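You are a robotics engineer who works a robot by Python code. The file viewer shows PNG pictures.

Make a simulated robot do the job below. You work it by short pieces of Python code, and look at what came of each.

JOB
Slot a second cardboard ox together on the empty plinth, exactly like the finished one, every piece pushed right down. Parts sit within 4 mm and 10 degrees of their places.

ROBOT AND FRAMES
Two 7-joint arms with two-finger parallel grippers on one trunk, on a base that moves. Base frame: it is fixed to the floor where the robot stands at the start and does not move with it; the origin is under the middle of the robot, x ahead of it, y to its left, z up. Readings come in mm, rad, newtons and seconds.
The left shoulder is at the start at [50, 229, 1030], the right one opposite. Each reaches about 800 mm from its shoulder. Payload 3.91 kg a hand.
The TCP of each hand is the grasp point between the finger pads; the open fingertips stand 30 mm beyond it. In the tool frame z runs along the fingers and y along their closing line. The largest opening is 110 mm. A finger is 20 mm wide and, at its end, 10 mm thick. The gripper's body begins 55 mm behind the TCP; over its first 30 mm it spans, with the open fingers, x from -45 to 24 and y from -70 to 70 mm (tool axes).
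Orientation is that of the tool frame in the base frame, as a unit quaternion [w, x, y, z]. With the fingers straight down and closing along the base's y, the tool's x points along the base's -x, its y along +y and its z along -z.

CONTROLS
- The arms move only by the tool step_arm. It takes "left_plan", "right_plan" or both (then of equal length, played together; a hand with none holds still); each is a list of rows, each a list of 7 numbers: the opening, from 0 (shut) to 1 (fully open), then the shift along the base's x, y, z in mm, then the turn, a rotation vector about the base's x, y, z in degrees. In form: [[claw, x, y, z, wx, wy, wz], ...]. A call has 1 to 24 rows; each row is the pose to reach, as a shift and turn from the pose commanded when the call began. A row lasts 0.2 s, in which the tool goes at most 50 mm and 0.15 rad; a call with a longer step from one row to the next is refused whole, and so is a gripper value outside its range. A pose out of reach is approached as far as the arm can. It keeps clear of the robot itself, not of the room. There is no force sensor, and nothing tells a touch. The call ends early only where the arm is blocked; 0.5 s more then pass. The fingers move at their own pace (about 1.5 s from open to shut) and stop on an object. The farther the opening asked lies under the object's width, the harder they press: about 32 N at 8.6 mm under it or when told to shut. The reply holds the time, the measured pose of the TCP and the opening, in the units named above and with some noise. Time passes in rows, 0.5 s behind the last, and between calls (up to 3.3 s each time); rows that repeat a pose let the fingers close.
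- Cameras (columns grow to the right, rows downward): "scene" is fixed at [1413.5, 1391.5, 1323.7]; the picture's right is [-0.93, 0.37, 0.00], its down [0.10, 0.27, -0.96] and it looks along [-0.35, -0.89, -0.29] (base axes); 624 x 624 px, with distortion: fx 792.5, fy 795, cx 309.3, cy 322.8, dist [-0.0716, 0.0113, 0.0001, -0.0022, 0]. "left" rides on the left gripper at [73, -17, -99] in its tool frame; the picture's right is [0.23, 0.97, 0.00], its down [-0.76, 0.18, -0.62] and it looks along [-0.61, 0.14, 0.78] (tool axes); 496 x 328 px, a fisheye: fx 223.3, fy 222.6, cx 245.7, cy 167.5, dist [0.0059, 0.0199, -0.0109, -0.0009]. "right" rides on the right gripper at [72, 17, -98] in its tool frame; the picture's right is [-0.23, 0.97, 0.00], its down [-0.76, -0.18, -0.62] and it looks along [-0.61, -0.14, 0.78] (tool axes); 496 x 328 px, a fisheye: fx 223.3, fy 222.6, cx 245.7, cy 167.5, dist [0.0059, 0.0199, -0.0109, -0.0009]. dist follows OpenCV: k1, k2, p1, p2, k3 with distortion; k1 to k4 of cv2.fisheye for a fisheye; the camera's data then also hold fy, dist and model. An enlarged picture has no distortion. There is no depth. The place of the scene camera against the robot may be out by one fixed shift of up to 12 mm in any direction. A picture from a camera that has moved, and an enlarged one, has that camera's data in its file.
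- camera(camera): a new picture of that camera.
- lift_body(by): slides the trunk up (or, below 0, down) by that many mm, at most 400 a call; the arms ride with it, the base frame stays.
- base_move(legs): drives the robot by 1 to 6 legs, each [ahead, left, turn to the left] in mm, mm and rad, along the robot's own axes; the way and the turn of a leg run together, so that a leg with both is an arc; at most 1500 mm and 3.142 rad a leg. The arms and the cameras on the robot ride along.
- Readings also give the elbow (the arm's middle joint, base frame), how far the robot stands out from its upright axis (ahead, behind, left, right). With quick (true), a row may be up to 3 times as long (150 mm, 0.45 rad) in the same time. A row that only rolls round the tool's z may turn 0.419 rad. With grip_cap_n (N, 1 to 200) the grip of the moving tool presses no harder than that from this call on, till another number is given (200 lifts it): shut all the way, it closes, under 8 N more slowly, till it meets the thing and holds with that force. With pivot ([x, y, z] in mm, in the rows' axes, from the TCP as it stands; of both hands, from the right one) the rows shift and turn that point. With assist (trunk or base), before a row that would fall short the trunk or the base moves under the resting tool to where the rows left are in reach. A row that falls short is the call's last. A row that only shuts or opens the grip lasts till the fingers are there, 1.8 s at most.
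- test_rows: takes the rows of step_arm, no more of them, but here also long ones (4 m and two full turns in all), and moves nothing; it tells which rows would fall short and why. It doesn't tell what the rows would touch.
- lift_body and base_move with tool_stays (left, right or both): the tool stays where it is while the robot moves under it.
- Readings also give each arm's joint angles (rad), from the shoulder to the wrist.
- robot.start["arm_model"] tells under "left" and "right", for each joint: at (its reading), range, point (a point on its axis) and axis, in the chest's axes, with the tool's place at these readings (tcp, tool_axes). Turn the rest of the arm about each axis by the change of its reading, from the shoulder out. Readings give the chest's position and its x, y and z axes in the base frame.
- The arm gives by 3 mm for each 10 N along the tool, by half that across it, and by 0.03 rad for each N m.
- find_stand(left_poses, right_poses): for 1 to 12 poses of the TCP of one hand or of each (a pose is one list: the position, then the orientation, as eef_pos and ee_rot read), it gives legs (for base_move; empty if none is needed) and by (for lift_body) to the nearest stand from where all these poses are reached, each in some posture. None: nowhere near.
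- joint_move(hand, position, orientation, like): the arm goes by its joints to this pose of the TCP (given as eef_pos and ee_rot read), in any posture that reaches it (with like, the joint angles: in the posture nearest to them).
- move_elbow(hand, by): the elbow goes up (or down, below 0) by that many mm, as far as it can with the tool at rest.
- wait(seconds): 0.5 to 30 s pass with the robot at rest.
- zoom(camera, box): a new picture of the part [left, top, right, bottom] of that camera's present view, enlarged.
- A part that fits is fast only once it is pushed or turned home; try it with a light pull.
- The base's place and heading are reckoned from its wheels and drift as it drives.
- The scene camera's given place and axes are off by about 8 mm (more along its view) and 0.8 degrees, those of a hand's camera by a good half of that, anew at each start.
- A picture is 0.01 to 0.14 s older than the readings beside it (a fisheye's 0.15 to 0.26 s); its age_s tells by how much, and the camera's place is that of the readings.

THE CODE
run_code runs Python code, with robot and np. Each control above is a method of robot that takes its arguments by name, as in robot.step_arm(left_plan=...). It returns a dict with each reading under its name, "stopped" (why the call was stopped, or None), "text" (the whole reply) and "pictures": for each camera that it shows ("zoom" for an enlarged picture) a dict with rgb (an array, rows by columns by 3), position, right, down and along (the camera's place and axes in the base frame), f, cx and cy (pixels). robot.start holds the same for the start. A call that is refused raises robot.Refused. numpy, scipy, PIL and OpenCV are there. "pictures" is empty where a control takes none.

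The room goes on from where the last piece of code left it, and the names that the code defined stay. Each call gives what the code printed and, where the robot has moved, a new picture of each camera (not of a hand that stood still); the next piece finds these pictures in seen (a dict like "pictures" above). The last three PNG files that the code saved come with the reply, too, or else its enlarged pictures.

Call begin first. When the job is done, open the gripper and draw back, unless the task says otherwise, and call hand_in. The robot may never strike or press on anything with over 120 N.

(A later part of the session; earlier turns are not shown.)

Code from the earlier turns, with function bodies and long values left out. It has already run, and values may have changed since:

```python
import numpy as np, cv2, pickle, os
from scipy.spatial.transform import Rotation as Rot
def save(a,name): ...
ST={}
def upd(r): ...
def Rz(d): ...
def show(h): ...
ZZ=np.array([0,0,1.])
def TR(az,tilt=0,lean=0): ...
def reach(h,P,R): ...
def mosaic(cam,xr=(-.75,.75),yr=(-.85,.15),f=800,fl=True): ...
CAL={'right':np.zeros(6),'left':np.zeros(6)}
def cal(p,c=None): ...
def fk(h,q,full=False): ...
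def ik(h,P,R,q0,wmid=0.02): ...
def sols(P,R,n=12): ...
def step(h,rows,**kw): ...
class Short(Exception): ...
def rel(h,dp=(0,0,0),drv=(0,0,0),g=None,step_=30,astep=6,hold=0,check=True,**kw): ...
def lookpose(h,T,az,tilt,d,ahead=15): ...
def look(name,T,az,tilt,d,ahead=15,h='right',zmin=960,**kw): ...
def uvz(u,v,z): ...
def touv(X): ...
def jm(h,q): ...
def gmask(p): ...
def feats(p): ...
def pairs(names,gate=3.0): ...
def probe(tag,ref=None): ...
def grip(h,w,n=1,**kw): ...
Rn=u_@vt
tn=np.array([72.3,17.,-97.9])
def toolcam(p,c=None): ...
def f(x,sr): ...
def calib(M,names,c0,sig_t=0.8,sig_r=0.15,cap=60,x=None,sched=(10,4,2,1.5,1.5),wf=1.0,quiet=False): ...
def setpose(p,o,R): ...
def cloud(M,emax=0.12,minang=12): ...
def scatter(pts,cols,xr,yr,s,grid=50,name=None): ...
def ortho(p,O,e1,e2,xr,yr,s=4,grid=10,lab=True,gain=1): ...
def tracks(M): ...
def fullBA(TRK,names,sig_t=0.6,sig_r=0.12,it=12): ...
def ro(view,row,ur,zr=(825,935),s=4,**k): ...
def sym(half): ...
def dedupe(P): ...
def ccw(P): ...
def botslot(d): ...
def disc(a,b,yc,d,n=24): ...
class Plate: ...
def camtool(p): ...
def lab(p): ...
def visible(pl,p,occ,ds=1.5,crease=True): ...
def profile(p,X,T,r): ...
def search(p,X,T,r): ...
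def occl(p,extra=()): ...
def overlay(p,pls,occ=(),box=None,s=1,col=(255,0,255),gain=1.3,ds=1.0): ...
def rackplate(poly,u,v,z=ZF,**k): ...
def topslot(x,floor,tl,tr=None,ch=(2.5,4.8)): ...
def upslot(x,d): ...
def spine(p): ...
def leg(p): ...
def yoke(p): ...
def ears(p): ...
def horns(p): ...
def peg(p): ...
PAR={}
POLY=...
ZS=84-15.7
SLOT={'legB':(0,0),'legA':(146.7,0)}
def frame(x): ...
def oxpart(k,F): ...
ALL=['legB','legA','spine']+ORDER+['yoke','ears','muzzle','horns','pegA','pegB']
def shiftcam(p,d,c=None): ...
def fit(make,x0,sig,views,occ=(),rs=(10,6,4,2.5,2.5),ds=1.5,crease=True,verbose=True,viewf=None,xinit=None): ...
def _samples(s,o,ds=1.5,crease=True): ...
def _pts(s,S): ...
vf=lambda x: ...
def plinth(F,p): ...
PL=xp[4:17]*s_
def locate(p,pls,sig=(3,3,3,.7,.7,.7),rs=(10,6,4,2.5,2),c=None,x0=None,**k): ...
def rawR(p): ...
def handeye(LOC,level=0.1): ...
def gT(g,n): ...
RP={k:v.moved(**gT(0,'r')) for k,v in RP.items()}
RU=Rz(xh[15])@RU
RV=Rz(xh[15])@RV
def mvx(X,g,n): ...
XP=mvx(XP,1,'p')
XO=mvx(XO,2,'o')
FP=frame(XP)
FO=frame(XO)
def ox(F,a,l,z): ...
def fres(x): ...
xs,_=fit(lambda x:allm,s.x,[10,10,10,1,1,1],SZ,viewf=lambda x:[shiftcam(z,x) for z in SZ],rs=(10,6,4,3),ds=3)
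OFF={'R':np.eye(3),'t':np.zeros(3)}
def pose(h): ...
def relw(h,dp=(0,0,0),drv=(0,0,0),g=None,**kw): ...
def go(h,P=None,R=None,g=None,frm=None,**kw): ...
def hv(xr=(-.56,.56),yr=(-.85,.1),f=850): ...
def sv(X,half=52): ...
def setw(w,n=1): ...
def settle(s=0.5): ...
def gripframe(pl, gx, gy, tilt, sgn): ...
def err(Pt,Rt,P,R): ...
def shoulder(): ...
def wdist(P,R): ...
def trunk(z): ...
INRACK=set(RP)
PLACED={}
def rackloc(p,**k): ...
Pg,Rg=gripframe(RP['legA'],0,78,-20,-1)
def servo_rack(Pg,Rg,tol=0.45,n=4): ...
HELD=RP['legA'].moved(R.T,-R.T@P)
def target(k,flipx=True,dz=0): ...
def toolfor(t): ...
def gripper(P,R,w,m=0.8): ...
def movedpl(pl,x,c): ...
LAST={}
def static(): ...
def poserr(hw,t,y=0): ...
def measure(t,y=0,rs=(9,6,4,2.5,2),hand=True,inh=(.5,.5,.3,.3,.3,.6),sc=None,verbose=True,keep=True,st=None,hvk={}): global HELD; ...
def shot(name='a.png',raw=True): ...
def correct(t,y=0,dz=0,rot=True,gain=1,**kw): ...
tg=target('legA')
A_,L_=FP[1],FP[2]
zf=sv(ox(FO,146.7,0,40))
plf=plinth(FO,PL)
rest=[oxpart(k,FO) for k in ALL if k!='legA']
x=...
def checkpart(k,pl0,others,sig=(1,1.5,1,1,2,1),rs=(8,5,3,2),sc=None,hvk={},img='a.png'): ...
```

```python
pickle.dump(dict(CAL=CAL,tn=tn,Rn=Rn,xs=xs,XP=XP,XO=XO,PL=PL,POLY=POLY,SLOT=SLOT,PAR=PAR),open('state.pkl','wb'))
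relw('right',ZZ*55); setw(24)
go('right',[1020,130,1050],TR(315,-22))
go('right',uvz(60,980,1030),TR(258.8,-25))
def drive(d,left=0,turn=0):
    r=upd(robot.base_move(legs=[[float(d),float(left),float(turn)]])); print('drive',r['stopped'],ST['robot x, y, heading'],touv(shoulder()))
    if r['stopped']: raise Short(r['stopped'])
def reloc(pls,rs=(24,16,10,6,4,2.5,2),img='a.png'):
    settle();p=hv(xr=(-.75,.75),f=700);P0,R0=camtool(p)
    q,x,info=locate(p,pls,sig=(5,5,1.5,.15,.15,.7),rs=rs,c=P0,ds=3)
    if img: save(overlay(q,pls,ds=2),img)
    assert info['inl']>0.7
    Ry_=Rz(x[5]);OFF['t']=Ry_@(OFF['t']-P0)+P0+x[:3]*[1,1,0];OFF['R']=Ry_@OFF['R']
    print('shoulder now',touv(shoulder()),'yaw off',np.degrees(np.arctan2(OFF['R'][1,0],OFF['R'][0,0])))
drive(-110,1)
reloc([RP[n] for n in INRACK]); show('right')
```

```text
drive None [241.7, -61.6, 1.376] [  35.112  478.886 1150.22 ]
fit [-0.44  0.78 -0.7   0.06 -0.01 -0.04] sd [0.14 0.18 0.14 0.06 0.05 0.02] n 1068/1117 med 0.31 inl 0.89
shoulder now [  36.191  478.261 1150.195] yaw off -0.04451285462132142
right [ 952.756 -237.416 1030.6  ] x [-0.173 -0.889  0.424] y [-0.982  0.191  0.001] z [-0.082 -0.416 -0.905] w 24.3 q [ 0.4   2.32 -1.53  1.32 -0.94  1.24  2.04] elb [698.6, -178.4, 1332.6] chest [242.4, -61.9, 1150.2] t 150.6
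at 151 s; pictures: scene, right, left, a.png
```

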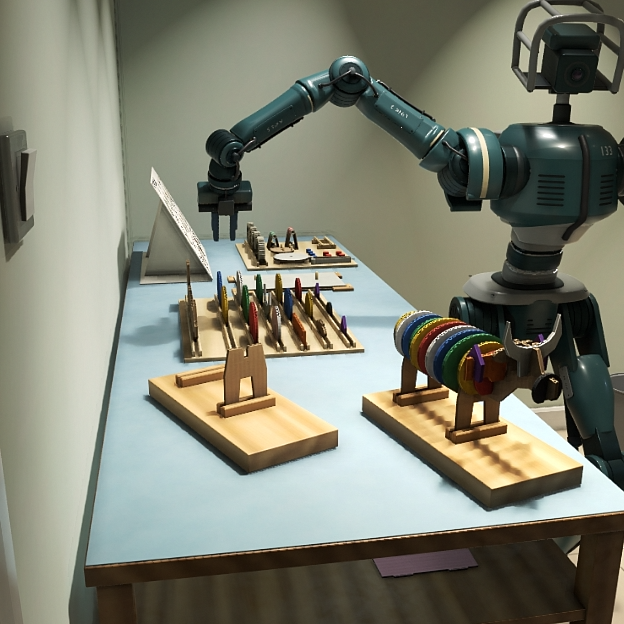

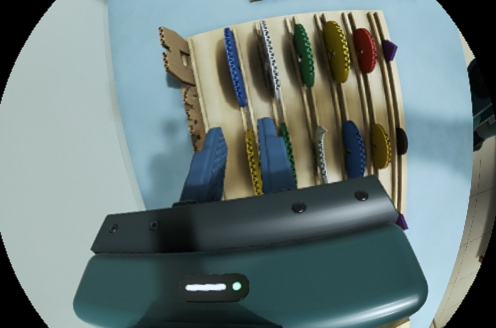

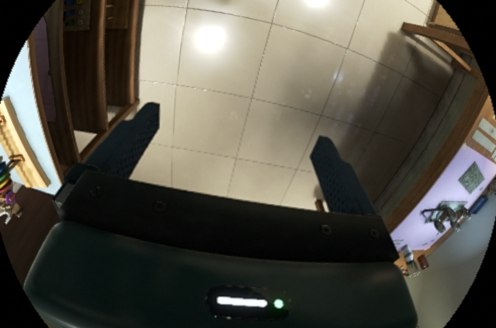

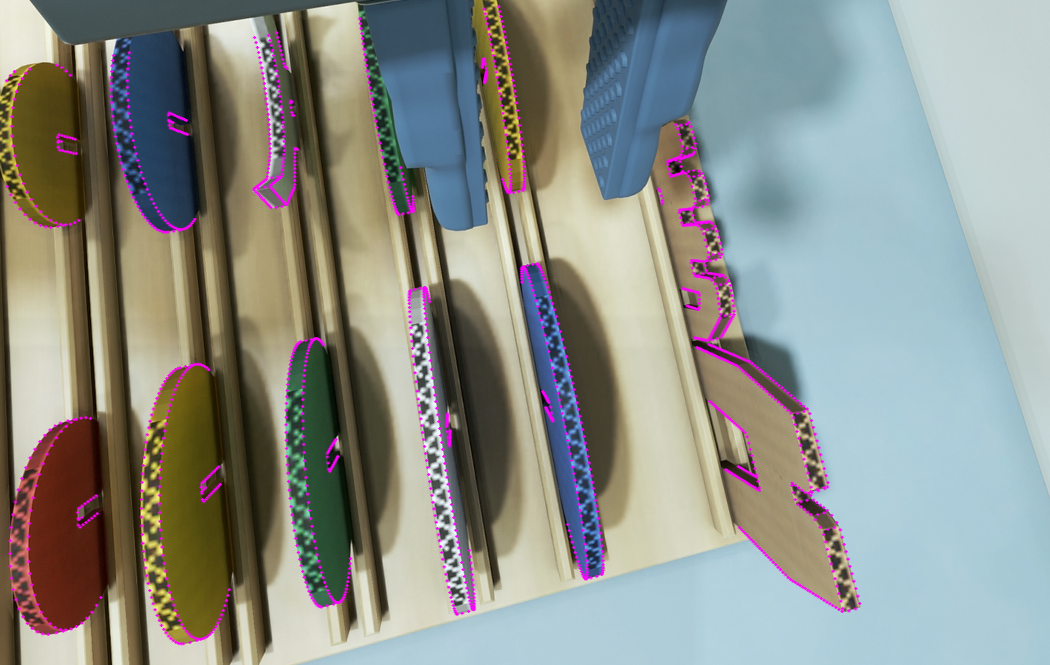

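```python
lib14=r'''
def servo_rack(Pg,Rg,tol=0.5,n=4):
    for i in range(n):
        settle(); p=hv();q,x,info=rackloc(p,verbose=False);P,R=camtool(q);dp,dr=err(Pg,Rg,P,R)
        dt=dp+np.cross(np.radians(dr),R[:,2]*25)
        print(' rack err uvz',np.round([dt@RU,dt@RV,dt[2]],2),'rot',dr.round(2),'n',info['n'],'med %.2f inl %.2f'%(info['med'],info['inl']),'loc',x.round(1))
        assert info['inl']>0.6 and np.linalg.norm(dp)<6
        if (abs(dt@RV)<tol and abs(dt@RU)<1.2 and abs(dt[2])<1.2 and np.abs(dr).max()<0.5) or i==n-1: return q
        relw('right',dt*0.7,dr*0.6,hold=1,pivot=R[:,2]*25)
def hover_rack(k,gx,gy,tilt,w=24,up=40,sgn=-1):
    global Pg,Rg,qh
    Pg,Rg=gripframe(RP[k],gx,gy,tilt,sgn)
    if abs(ST['right_gripper_width']-w)>3: setw(w)
    P,R=pose('right');zt=max(Pg[2]+up+10,min(P[2],1000))
    go('right',[Pg[0],Pg[1],zt],Rg)
    go('right',Pg+ZZ*up,Rg,step_=15,hold=1);settle()
    p=hv();qh,x,info=rackloc(p,verbose=False);dp,dr=err(Pg+ZZ*up,Rg,*camtool(qh));print(' hover err',dp.round(1),dr.round(2),'inl %.2f'%info['inl'],'wd %.0f'%wdist(Pg,Rg))
    assert info['inl']>0.65 and np.linalg.norm(dp)<6
def grasp(k,lift=110):
    global HELD
    go('right',Pg,Rg,frm=camtool(qh),step_=8,hold=1)
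    q=servo_rack(Pg,Rg)
    w=setw(0);settle();print(' width',ST['right_gripper_width']);assert 4.5<ST['right_gripper_width']<6.5
    p=hv();INRACK.discard(k);P0,R0=camtool(p);oth=[RP[n] for n in INRACK];gp=RP[k].L(P0+R0[:,2]*22)[0]*[1,1,0]
    x,info=fit(lambda x:[movedpl(RP[k],x[6:],gp)]+oth,np.zeros(12),[1,1,1,.15,.15,.15,.3,.2,.6,.5,.5,.15],None,viewf=lambda x:[shiftcam(p,x[:6],P0)],rs=(9,6,4,2.5,2),ds=2.5,verbose=False)
    q=shiftcam(p,x[:6],P0);P,R=camtool(q);hw=movedpl(RP[k],x[6:],gp);print(' gripped; piece moved',x[6:].round(2),'inl %.2f'%info['inl'])
    HELD=hw.moved(R.T,-R.T@P);HELD.ymin=-1e9;HELD.name=k
    save(overlay(q,[hw]+oth,ds=2)[:,150:-100],'a.png')
    relw('right',[0,0,20],step_=4);relw('right',[0,0,lift-20],step_=20)
'''
exec(lib14); open('lib14.py','w').write(lib14)
hover_rack('legB',0,78,-25); show('right')
grasp('legB'); show('right')
```

```text
hover err [ 0.5 -0.8  0.8] [0.19 0.21 0.27] inl 0.87 wd 593
right [1005.359 -361.757  974.   ] x [-0.183 -0.886  0.427] y [-0.98   0.2   -0.004] z [-0.082 -0.419 -0.904] w 24.3 q [ 0.81  2.   -2.05  0.65 -0.84  1.25  1.65] elb [743.7, -198.5, 1223.7] chest [242.4, -62.0, 1150.2] t 153.4
 rack err uvz [-0.26 -0.46 -0.34] rot [-0.04 -0.15 -0.16] n 207 med 0.36 inl 0.84 loc [ 0.4  0.6 -0.7 -0.1 -0.1  0.1]
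 width 5.3
 gripped; piece moved [-0.1   0.03  0.18  0.33  0.19 -0.01] inl 0.85
right [1005.458 -363.757 1045.7  ] x [-0.171 -0.89   0.423] y [-0.982  0.191  0.005] z [-0.086 -0.415 -0.906] w 5.3 q [ 0.66  2.06 -1.9   0.58 -0.82  1.39  1.55] elb [737.2, -194.2, 1248.2] chest [242.6, -62.1, 1150.2] t 159.5
at 159 s; pictures: scene, right, a.png
```

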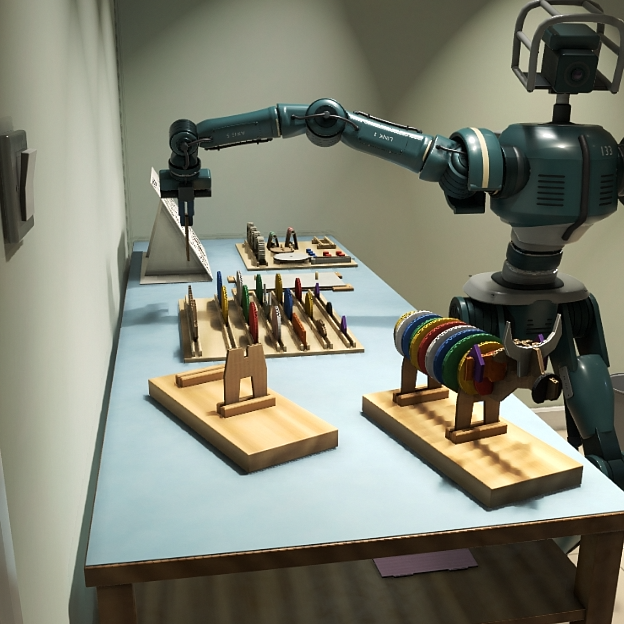

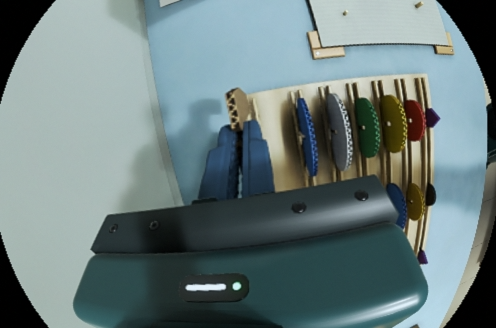

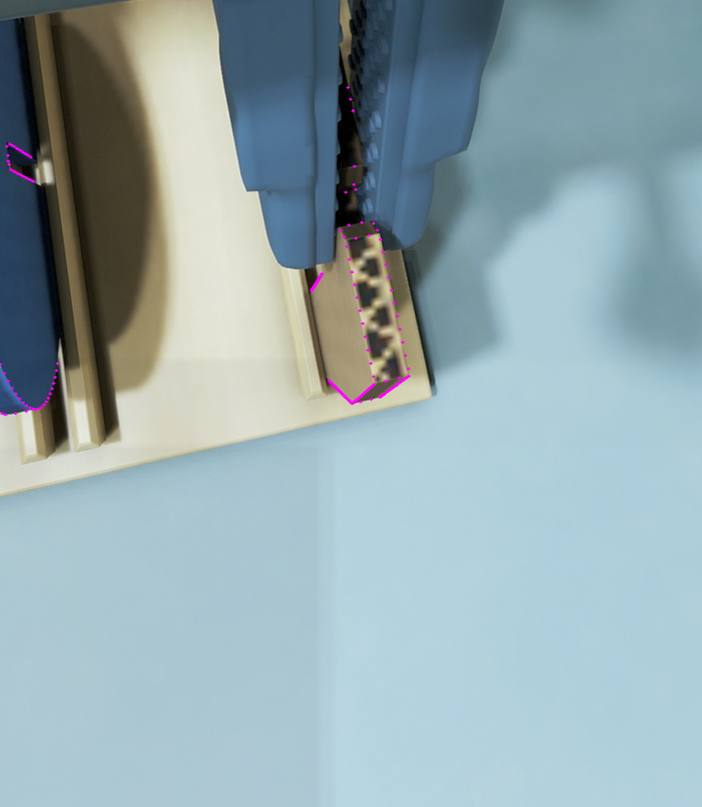

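```python
go('right',uvz(30,960,1055),TR(275,-25))
drive(115,0)
reloc([RP[n] for n in INRACK],img=None)
tg=target('legB',dz=0.5)
Pt,Rt=toolfor(tg.moved(t=ZZ*32)); print(Pt,wdist(Pt,Rt))
go('right',[1040,90,1055],TR(335,-25))
go('right',Pt+[0,0,55],Rt); go('right',Pt,Rt,step_=15,hold=1); settle(); show('right')
measure(tg); correct(tg,dz=-(LAST['d'][2]-19),step_=4,hold=1); settle(); measure(tg); shot('b.png')
```

```text
drive None [264.3, 49.4, 1.379] [ 150.955  478.357 1150.198]
fit [ 1.28 -1.17 -0.28 -0.05  0.1  -0.03] sd [0.19 0.19 0.15 0.06 0.05 0.02] n 1200/1278 med 0.36 inl 0.88
shoulder now [ 150.326  479.836 1150.205] yaw off -0.07760762357429159
[1100.469  180.219  987.424] 533.3853675423499
right [1099.686  180.527  990.8  ] x [0.886 0.19  0.422] y [ 0.211 -0.978 -0.002] z [ 0.412  0.091 -0.906] w 5.3 q [ 0.26  1.92 -0.79  1.16 -1.3   0.89  0.62] elb [788.3, -9.4, 1244.1] chest [264.2, 50.7, 1150.2] t 169.5
 piece a,l,z [ 1.35 -2.15 33.34] rot [ 0.21  0.18 -0.1 ] | tool [-0.95 -0.35 -1.52  0.05 -0.02  0.1 ] inhand [-0.03  0.29 -0.04 -0.17 -0.08  0.2 ] sc [-0.1  -0.13 -0.1 ] n 1488 med 0.37 inl 0.85
 piece a,l,z [-0.23 -0.81 18.39] rot [ 0.24  0.11 -0.15] | tool [-0.88 -1.36 -0.64 -0.05  0.14  0.06] inhand [-0.07 -0.29  0.05  0.04 -0.   -0.05] sc [-0.02 -0.14 -0.01] n 1447 med 0.44 inl 0.77
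at 171 s; pictures: scene, right, left, b.png
```

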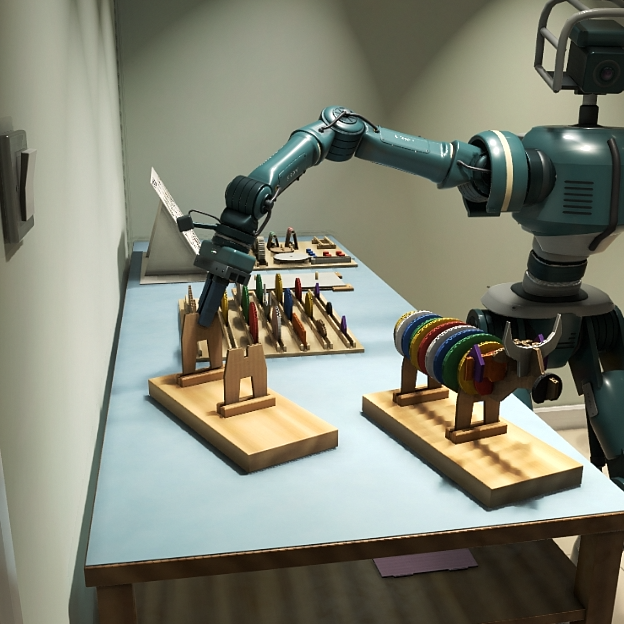

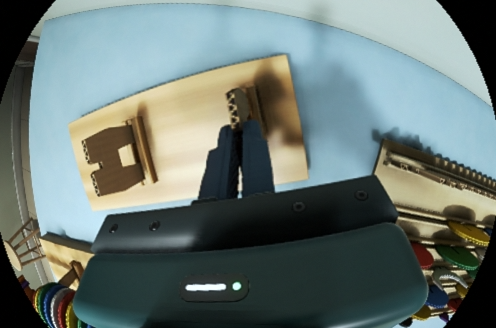

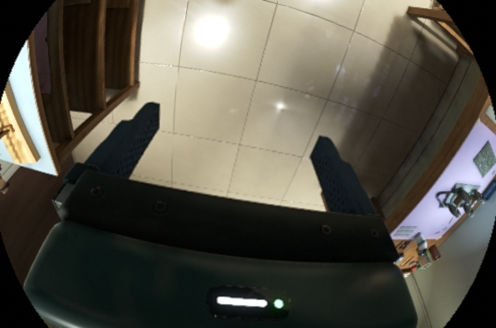

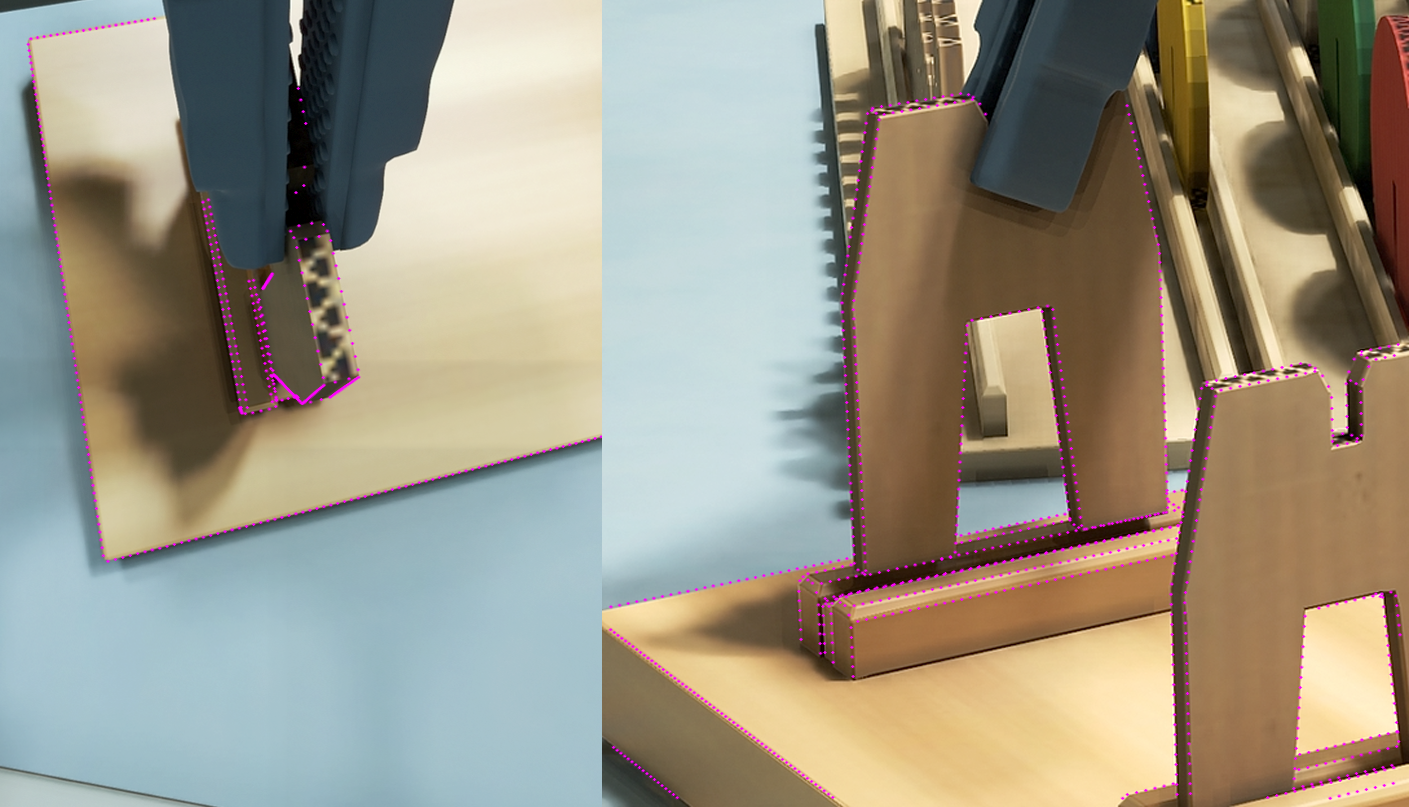

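```python
tg=target('legB',dz=0.5).moved(t=-L_*0.2)
correct(tg,dz=-3.5,rot=False,gain=0.8,step_=1.5,hold=1); settle(); d,r=measure(tg,rs=(6,4,2.5,2))
zc=d[2]
for i in range(7):
    want=max(d[2]-2.0,0) if d[2]<14 else 11.0
    correct(tg,dz=want-zc,rot=False,gain=0.8,step_=1,hold=1); zc=want; settle(); d,r=measure(tg,rs=(6,4,2.5,2))
    if d[2]<10.2: break
shot('b.png')
```

```text
piece a,l,z [ 0.17  0.18 15.64] rot [ 0.23  0.08 -0.22] | tool [-0.6   0.03 -0.51  0.1   0.02  0.03] inhand [ 0.04  0.09  0.02 -0.03 -0.06  0.05] sc [-0.07 -0.03 -0.1 ] n 1449 med 0.37 inl 0.81
 piece a,l,z [-0.14  1.7  11.59] rot [-0.04  0.1  -0.31] | tool [-0.8   0.13 -0.7   0.05  0.15  0.01] inhand [ 0.03 -0.04 -0.   -0.03 -0.09 -0.11] sc [0.15 0.03 0.02] n 1363 med 0.38 inl 0.81
 piece a,l,z [-0.07  1.69 11.33] rot [-0.44  0.16 -0.34] | tool [-1.02 -0.13 -0.4   0.06  0.16 -0.04] inhand [ 0.   -0.02  0.01 -0.03 -0.04 -0.01] sc [0.15 0.06 0.  ] n 1372 med 0.38 inl 0.80
 piece a,l,z [-0.11  0.82 11.17] rot [-0.65  0.09 -0.33] | tool [-0.06 -0.07 -0.51  0.04  0.16  0.12] inhand [-0.05 -0.   -0.01  0.03  0.03  0.05] sc [ 0.14 -0.    0.  ] n 1370 med 0.36 inl 0.81
 piece a,l,z [-0.06 -0.38  8.7 ] rot [-0.4   0.14 -0.27] | tool [-0.43 -0.6  -0.7   0.04  0.03  0.09] inhand [ 0.07  0.09  0.03  0.    0.01 -0.08] sc [ 0.18  0.02 -0.  ] n 1422 med 0.36 inl 0.81
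at 178 s; pictures: scene, right, b.png
```

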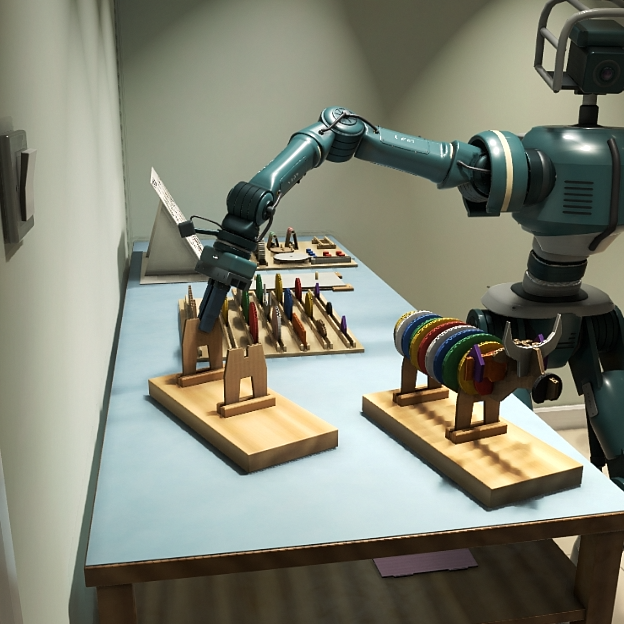

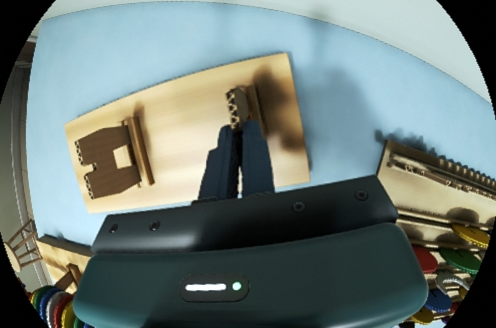

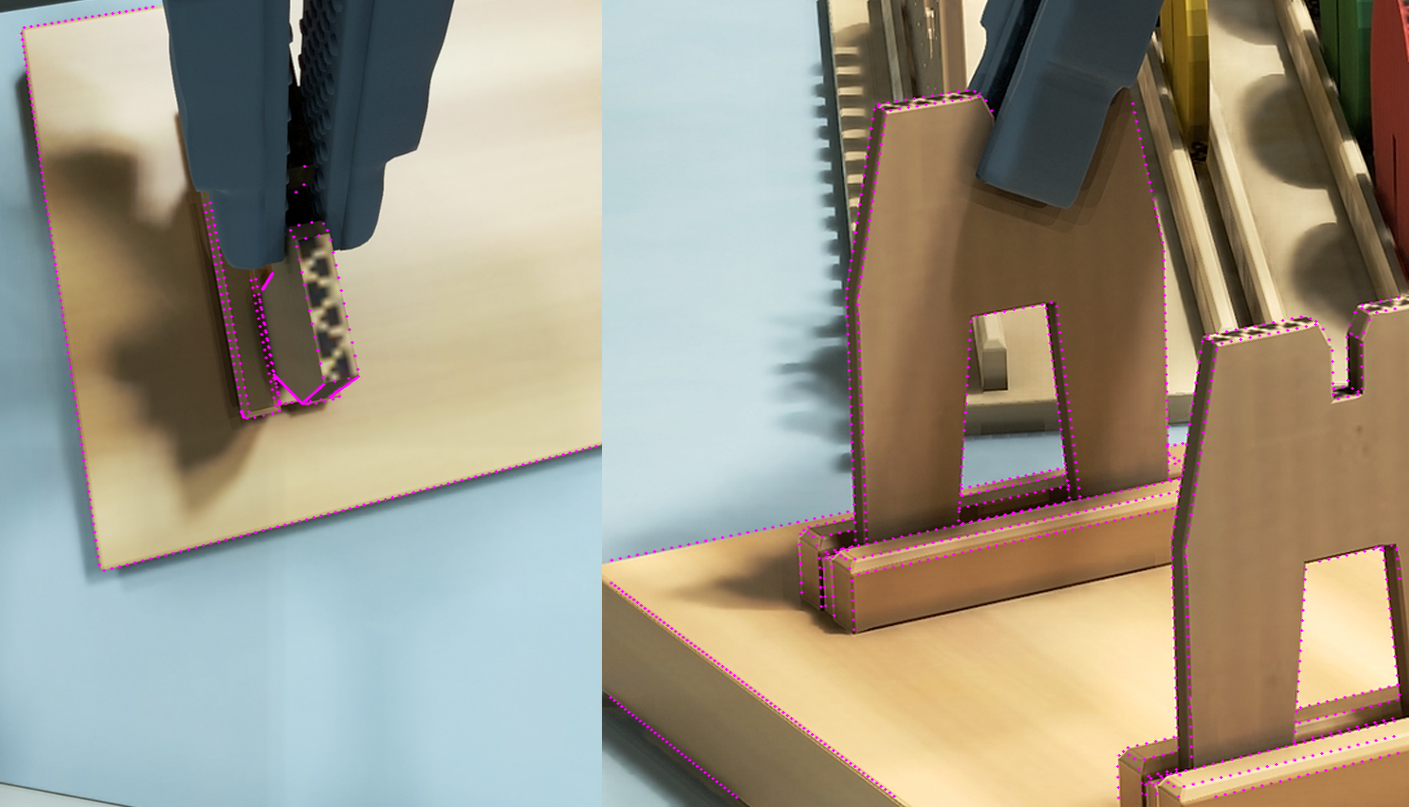

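```python
correct(tg,dz=-(d[2]-2),gain=0.6,step_=1.5,hold=1); settle(); d,r=measure(tg,rs=(8,6,4,2.5,2))
relw('right',-ZZ*(d[2]+3.5),step_=1,hold=1); settle(); d,r=measure(tg,rs=(8,6,4,2.5,2))
assert d[2]<1
relw('right',ZZ*2.8,step_=1,hold=1)
setw(14); settle()
relw('right',ZZ*32,step_=6); settle()
PLACED['legB']=checkpart('legB',target('legB',dz=0.5),static())
P_=POLY['spine'];Q_=np.roll(P_,-1,0);cr=P_[:,0]*Q_[:,1]-P_[:,1]*Q_[:,0];print('spine centroid',((P_+Q_)*cr[:,None]).sum(0)/(3*cr.sum()))
```

```text
piece a,l,z [-0.02 -0.36  2.25] rot [-0.15 -0.14 -0.26] | tool [-0.51  0.19 -0.67  0.04  0.1  -0.06] inhand [-0.02 -0.16  0.02  0.01  0.02 -0.02] sc [ 0.15 -0.04 -0.  ] n 1367 med 0.38 inl 0.79
 piece a,l,z [ 0.06 -0.32 -0.19] rot [-0.14 -0.25 -0.26] | tool [-1.37 -0.85 -0.13 -0.04  0.13  0.04] inhand [ 0.01  0.   -0.   -0.01 -0.02 -0.04] sc [ 0.16 -0.05 -0.03] n 1354 med 0.38 inl 0.79
legB a,l,z [-0.26 -0.64  0.32] rot [ 0.15 -0.1   0.07] n 1521 med 0.39 inl 0.82
spine centroid [112.984  34.49 ]
at 186 s; pictures: scene, right, a.png
```

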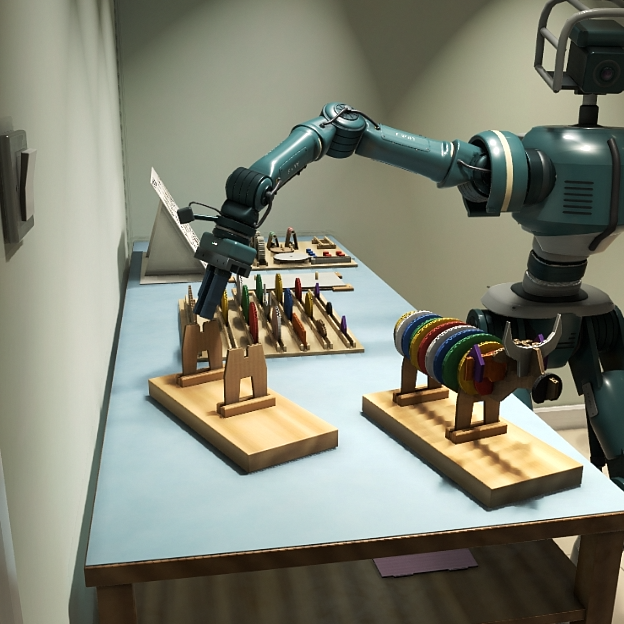

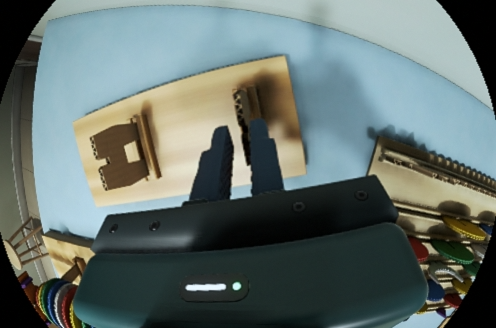

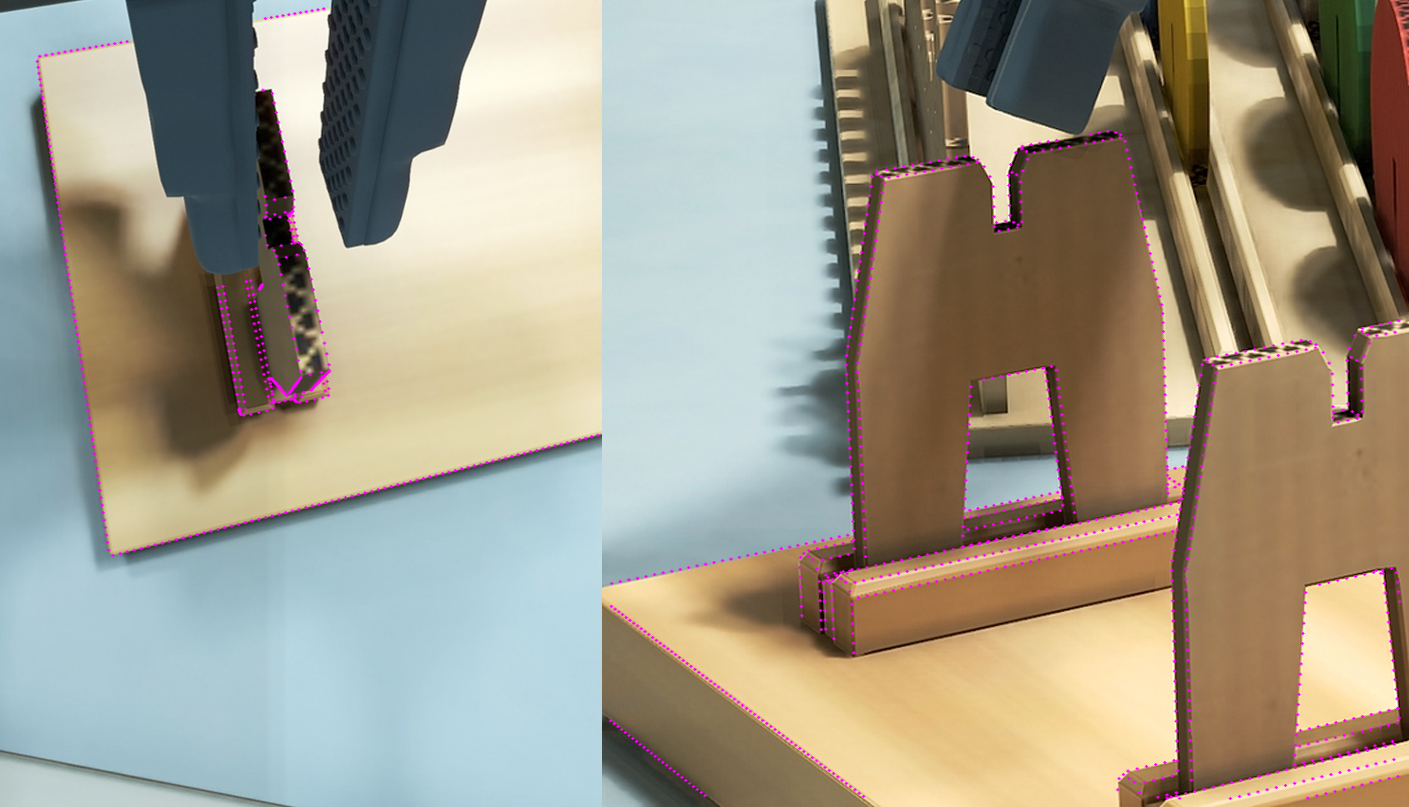

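```python
relw('right',ZZ*50); setw(24)
go('right',[1020,60,1030],TR(310,-12))
go('right',uvz(50,1030,990),TR(258.8,0))
trunk(1135)
hover_rack('spine',104.8,28,0,up=50); show('right')
grasp('spine',lift=125); show('right')
```

```text
hover err [-1.1 -0.3  0.1] [ 0.12 -0.08 -0.03] inl 0.91 wd 593
right [1046.61  -170.601  938.5  ] x [-0.197 -0.98   0.006] y [-0.98   0.197  0.002] z [-0.003 -0.005 -1.   ] w 24.5 q [ 0.96  2.01 -2.    0.62 -0.59  1.29  1.55] elb [763.9, -95.1, 1195.7] chest [263.8, 50.2, 1134.4] t 195.6
 rack err uvz [-0.84  0.1  -0.04] rot [ 0.14 -0.14  0.09] n 221 med 0.30 inl 0.93 loc [-0.6  0.7 -0.5  0.   0.   0. ]
 width 5.4
 gripped; piece moved [-0.12  0.06 -0.16  0.02 -0.07 -0.04] inl 0.93
right [1045.109 -171.599 1012.   ] x [-0.193 -0.981  0.003] y [-0.981  0.193 -0.   ] z [-0.    -0.003 -1.   ] w 5.4 q [ 0.76  2.08 -1.8   0.6  -0.57  1.43  1.53] elb [753.0, -91.5, 1229.6] chest [263.9, 50.1, 1134.4] t 203.0
at 203 s; pictures: scene, right, left, a.png
```

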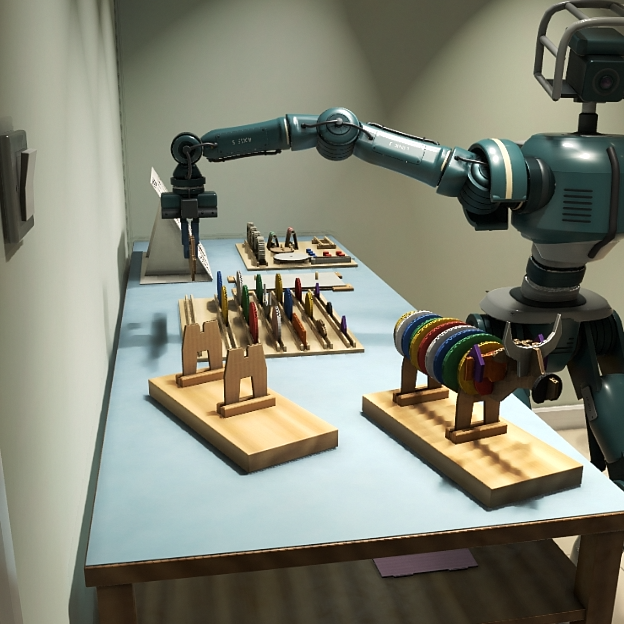

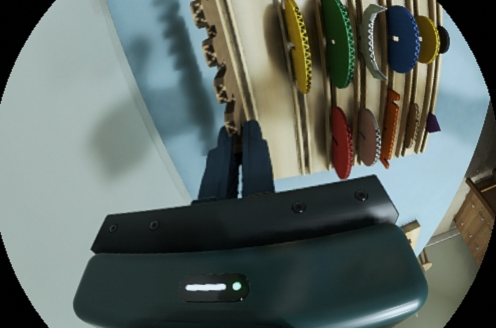

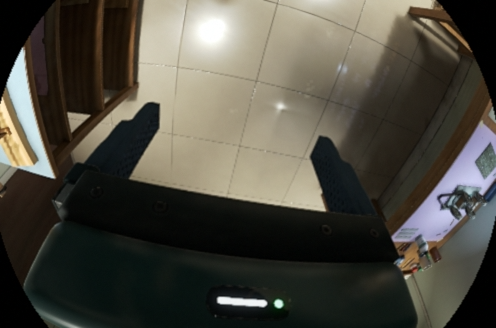

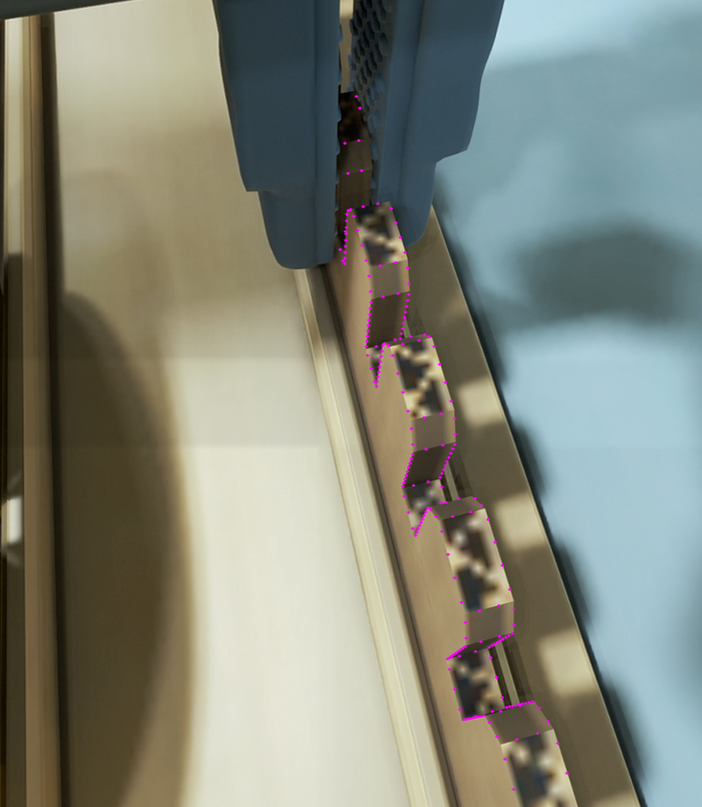

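```python
r=upd(robot.lift_body(by=45)); print(r['stopped'])
go('right',uvz(90,1010,1060),TR(262,0))
drive(170,0)
tg=target('spine',flipx=False,dz=0.4)
Pt,Rt=toolfor(tg.moved(t=ZZ*48)); print(Pt,wdist(Pt,Rt))
go('right',[Pt[0],Pt[1],1060],Rt,step_=20); settle(); show('right')
P,R=pose('right');hw=HELD.moved(R,P)
p=hv(xr=(-.75,.75),f=700);P0,R0=camtool(p)
q,x,info=locate(p,static(),sig=(5,5,1.5,.15,.15,.7),rs=(24,16,10,6,4,2.5,2),c=P0,ds=3,occ=[hw])
save(overlay(q,static()+[HELD.moved(*camtool(q)[::-1])],ds=2),'a.png')
```

```text
None
drive None [294.0, 220.0, 1.375] [ 318.207  478.265 1180.075]
[1090.64   286.115 1024.151] 565.6418507613483
right [1089.629  286.541 1059.9  ] x [ 0.21  -0.978  0.004] y [-0.978 -0.21  -0.001] z [ 0.002 -0.004 -1.   ] w 5.4 q [ 0.05  2.   -0.74  0.9  -0.8   1.37  1.8 ] elb [812.0, 171.7, 1296.0] chest [294.3, 217.0, 1179.9] t 210.5
fit [-0.23  0.14 -0.21 -0.05 -0.16 -0.03] sd [0.26 0.32 0.23 0.09 0.07 0.05] n 396/426 med 0.26 inl 0.86
at 210 s; pictures: scene, right, left, a.png
```

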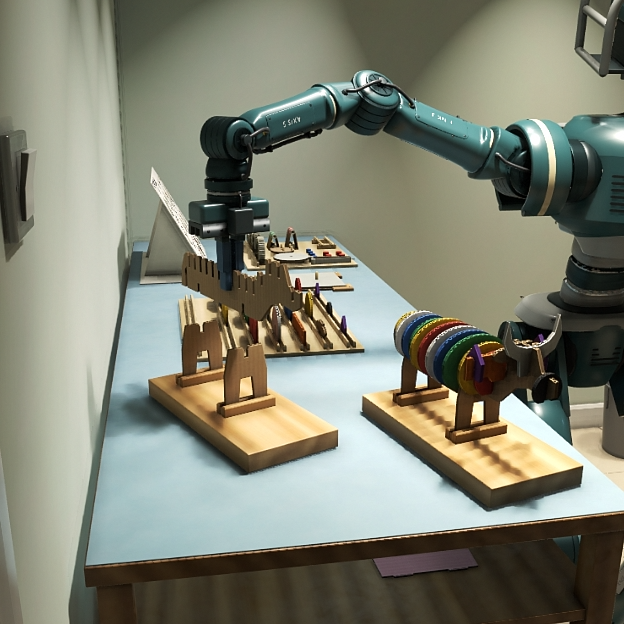

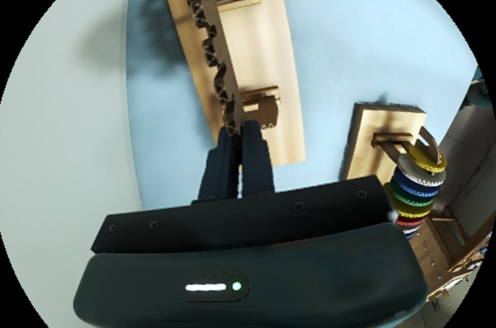

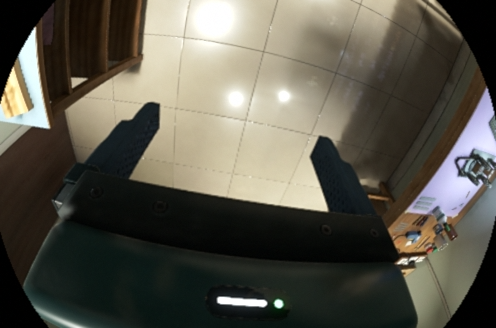

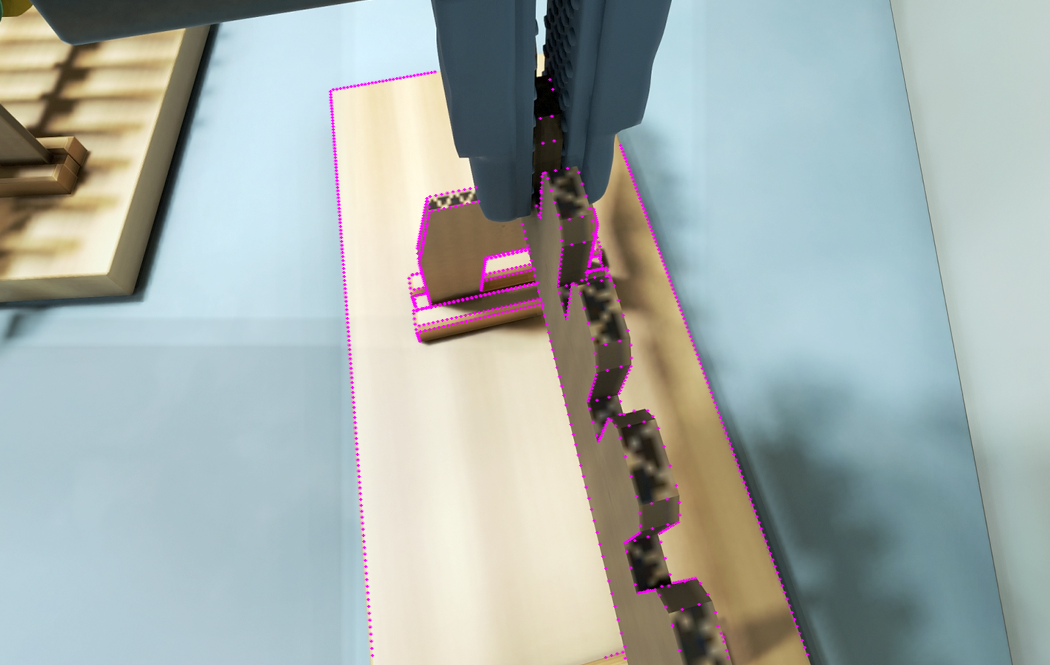

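```python
Pt,Rt=toolfor(tg.moved(t=ZZ*42))
go('right',Pt,Rt,frm=camtool(q),step_=8,hold=1); settle()
SCS=[ox(FP,10,0,115),ox(FP,190,0,115)]
HVK=dict(xr=(-.5,.5),yr=(-1.05,.1),f=850)
d,r=measure(tg,sc=SCS,hvk=HVK,rs=(12,9,6,4,2.5,2))
def shot2(name='a.png',raw=False):
    L=LAST;oc=gripper(L['P'],L['R'],L['w'],m=0.5);pls=[L['hw']]+L['st']
    save(np.hstack([v['rgb'] if raw else overlay(v,pls,occ=oc,ds=2) for v in L['vs'][1:3]]),name)
shot2('a.png',True);shot2('b.png');save(overlay(LAST['vs'][0],[LAST['hw']]+static(),ds=2),'c.png')
```

```text
piece a,l,z [ 1.65  1.28 41.5 ] rot [0.03 0.05 0.45] | tool [-0.32  0.35 -1.43  0.15  0.06  0.01] inhand [-0.05  0.18 -0.11  0.14  0.01 -0.1 ] sc [ 0.04 -0.29 -0.25] n 2636 med 0.33 inl 0.83
at 213 s; pictures: scene, right, a.png, b.png, c.png
```

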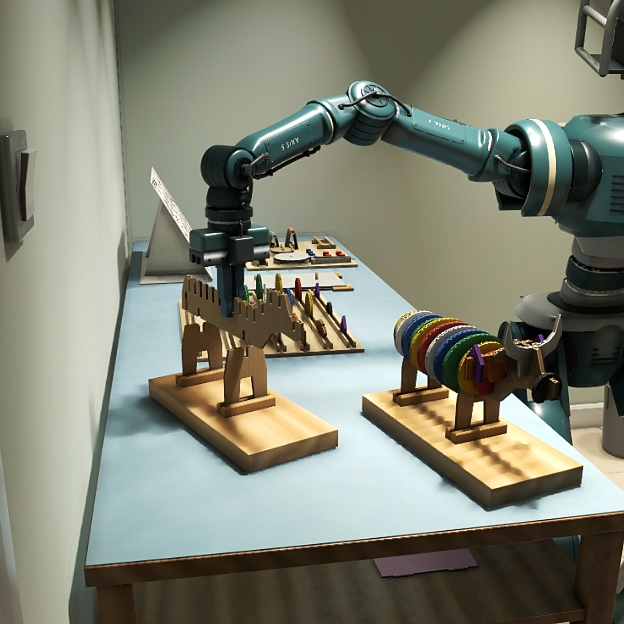

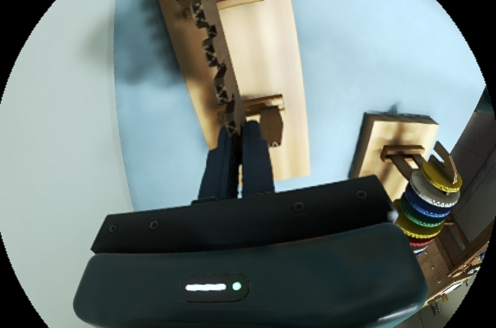

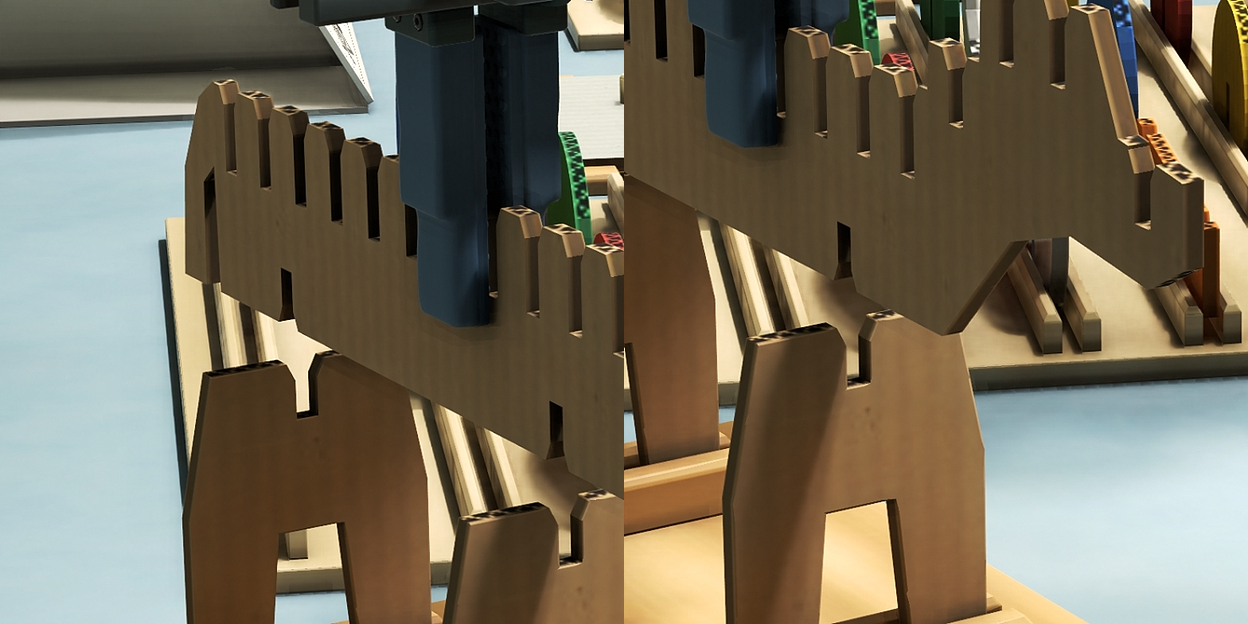

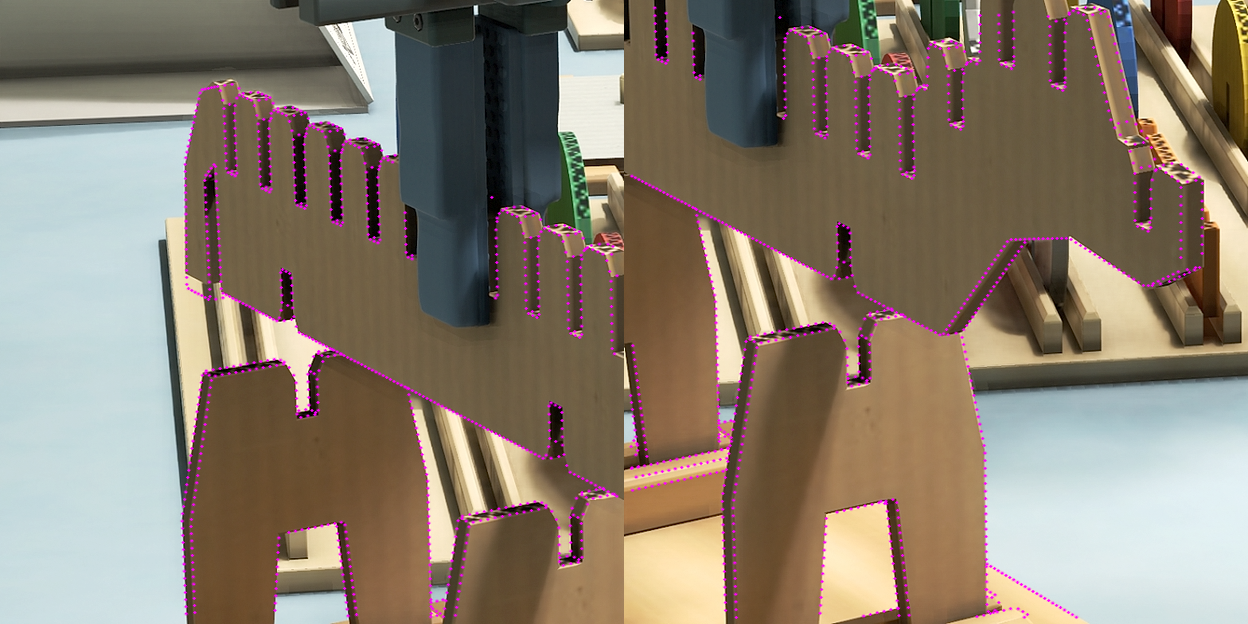

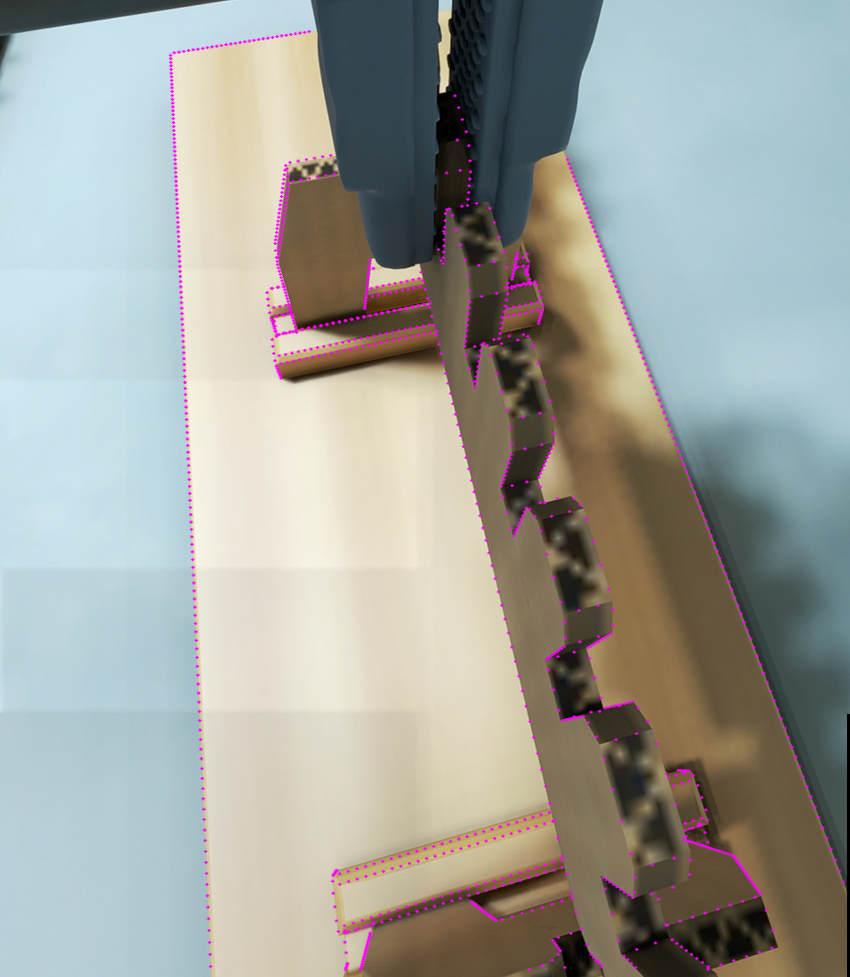

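```python
POLY['spine'][0]=(-63.5,0); POLY['spine'][-1]=(-48.5,0); HELD.poly=ccw(POLY['spine'])
sB=PLACED['legB'].W([0,88,0])[0];sA=PLACED['legA'].W([0,88,0])[0];print((sB-FP[0])@np.array(FP[1:]).T,(sA-FP[0])@np.array(FP[1:]).T)
e1=(sA-sB)*[1,1,0];e1/=np.linalg.norm(e1);mid=(sA+sB)/2
O=mid-e1*73.35;O[2]=FP[0][2]+ZS+0.4
tg=Plate(POLY['spine'],O,e1,ZZ,name='spine')
def correct(t,y=0,dz=0,rot=True,gain=1,x=0,**kw):
    hw=LAST['hw'];piv=hw.W([x,y,0])[0];dp=t.W([x,y,0])[0]-piv;dp[2]=dz
    dp[:2]*=gain
    dr=Rot.from_matrix(t.R@hw.R.T).as_rotvec(degrees=True)*gain if rot else np.zeros(3)
    return relw('right',dp,dr,pivot=piv-LAST['P'],**kw)
def sp_meas(**k):
    settle();measure(tg,sc=SCS,hvk=HVK,verbose=False,**k);hw=LAST['hw'];B=np.array(FP[1:])
    e=[B@(hw.W([x,5,0])[0]-tg.W([x,5,0])[0]) for x in(0,146.7)];print('rear',e[0].round(2),'front',e[1].round(2),'rot',LAST['r'].round(2),'inl %.2f'%LAST['info']['inl'],LAST['x'][6:12].round(2));return e
correct(tg,x=73,y=5,dz=-6,gain=0.9,step_=2,hold=1);e=sp_meas()
for z in (30,24,18):
    if max(abs(e[0][1]),abs(e[1][1]),abs(e[0][0]))>1.6: correct(tg,x=73,y=5,dz=0,gain=0.7,hold=1);e=sp_meas()
    correct(tg,x=73,y=5,dz=z-(e[0][2]+e[1][2])/2,gain=0.6,step_=1.5,hold=1);e=sp_meas()
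    if e[0][2]>z+1.5 or e[1][2]>z+1.5: break
shot2('a.png',True)
```

```text
[-0.106 -0.415 88.323] [146.76    0.09   88.396]
rear [-1.07 -0.38 35.5 ] front [-1.07 -0.69 36.24] rot [0.44 0.29 0.12] inl 0.85 [ 0.   -0.13  0.    0.01  0.   -0.03]
rear [-1.6   0.57 29.2 ] front [-1.6   0.26 29.28] rot [0.   0.03 0.12] inl 0.84 [ 0.   -0.03 -0.   -0.    0.    0.02]
rear [ 1.    0.16 24.21] front [ 0.99  1.11 24.37] rot [ 0.    0.06 -0.37] inl 0.83 [ 0.    0.23  0.01  0.   -0.02  0.08]
rear [-0.49  0.31 18.02] front [-0.49 -0.06 18.19] rot [0.05 0.07 0.14] inl 0.83 [ 0.   -0.09  0.02 -0.01 -0.02 -0.02]
at 219 s; pictures: scene, right, a.png
```

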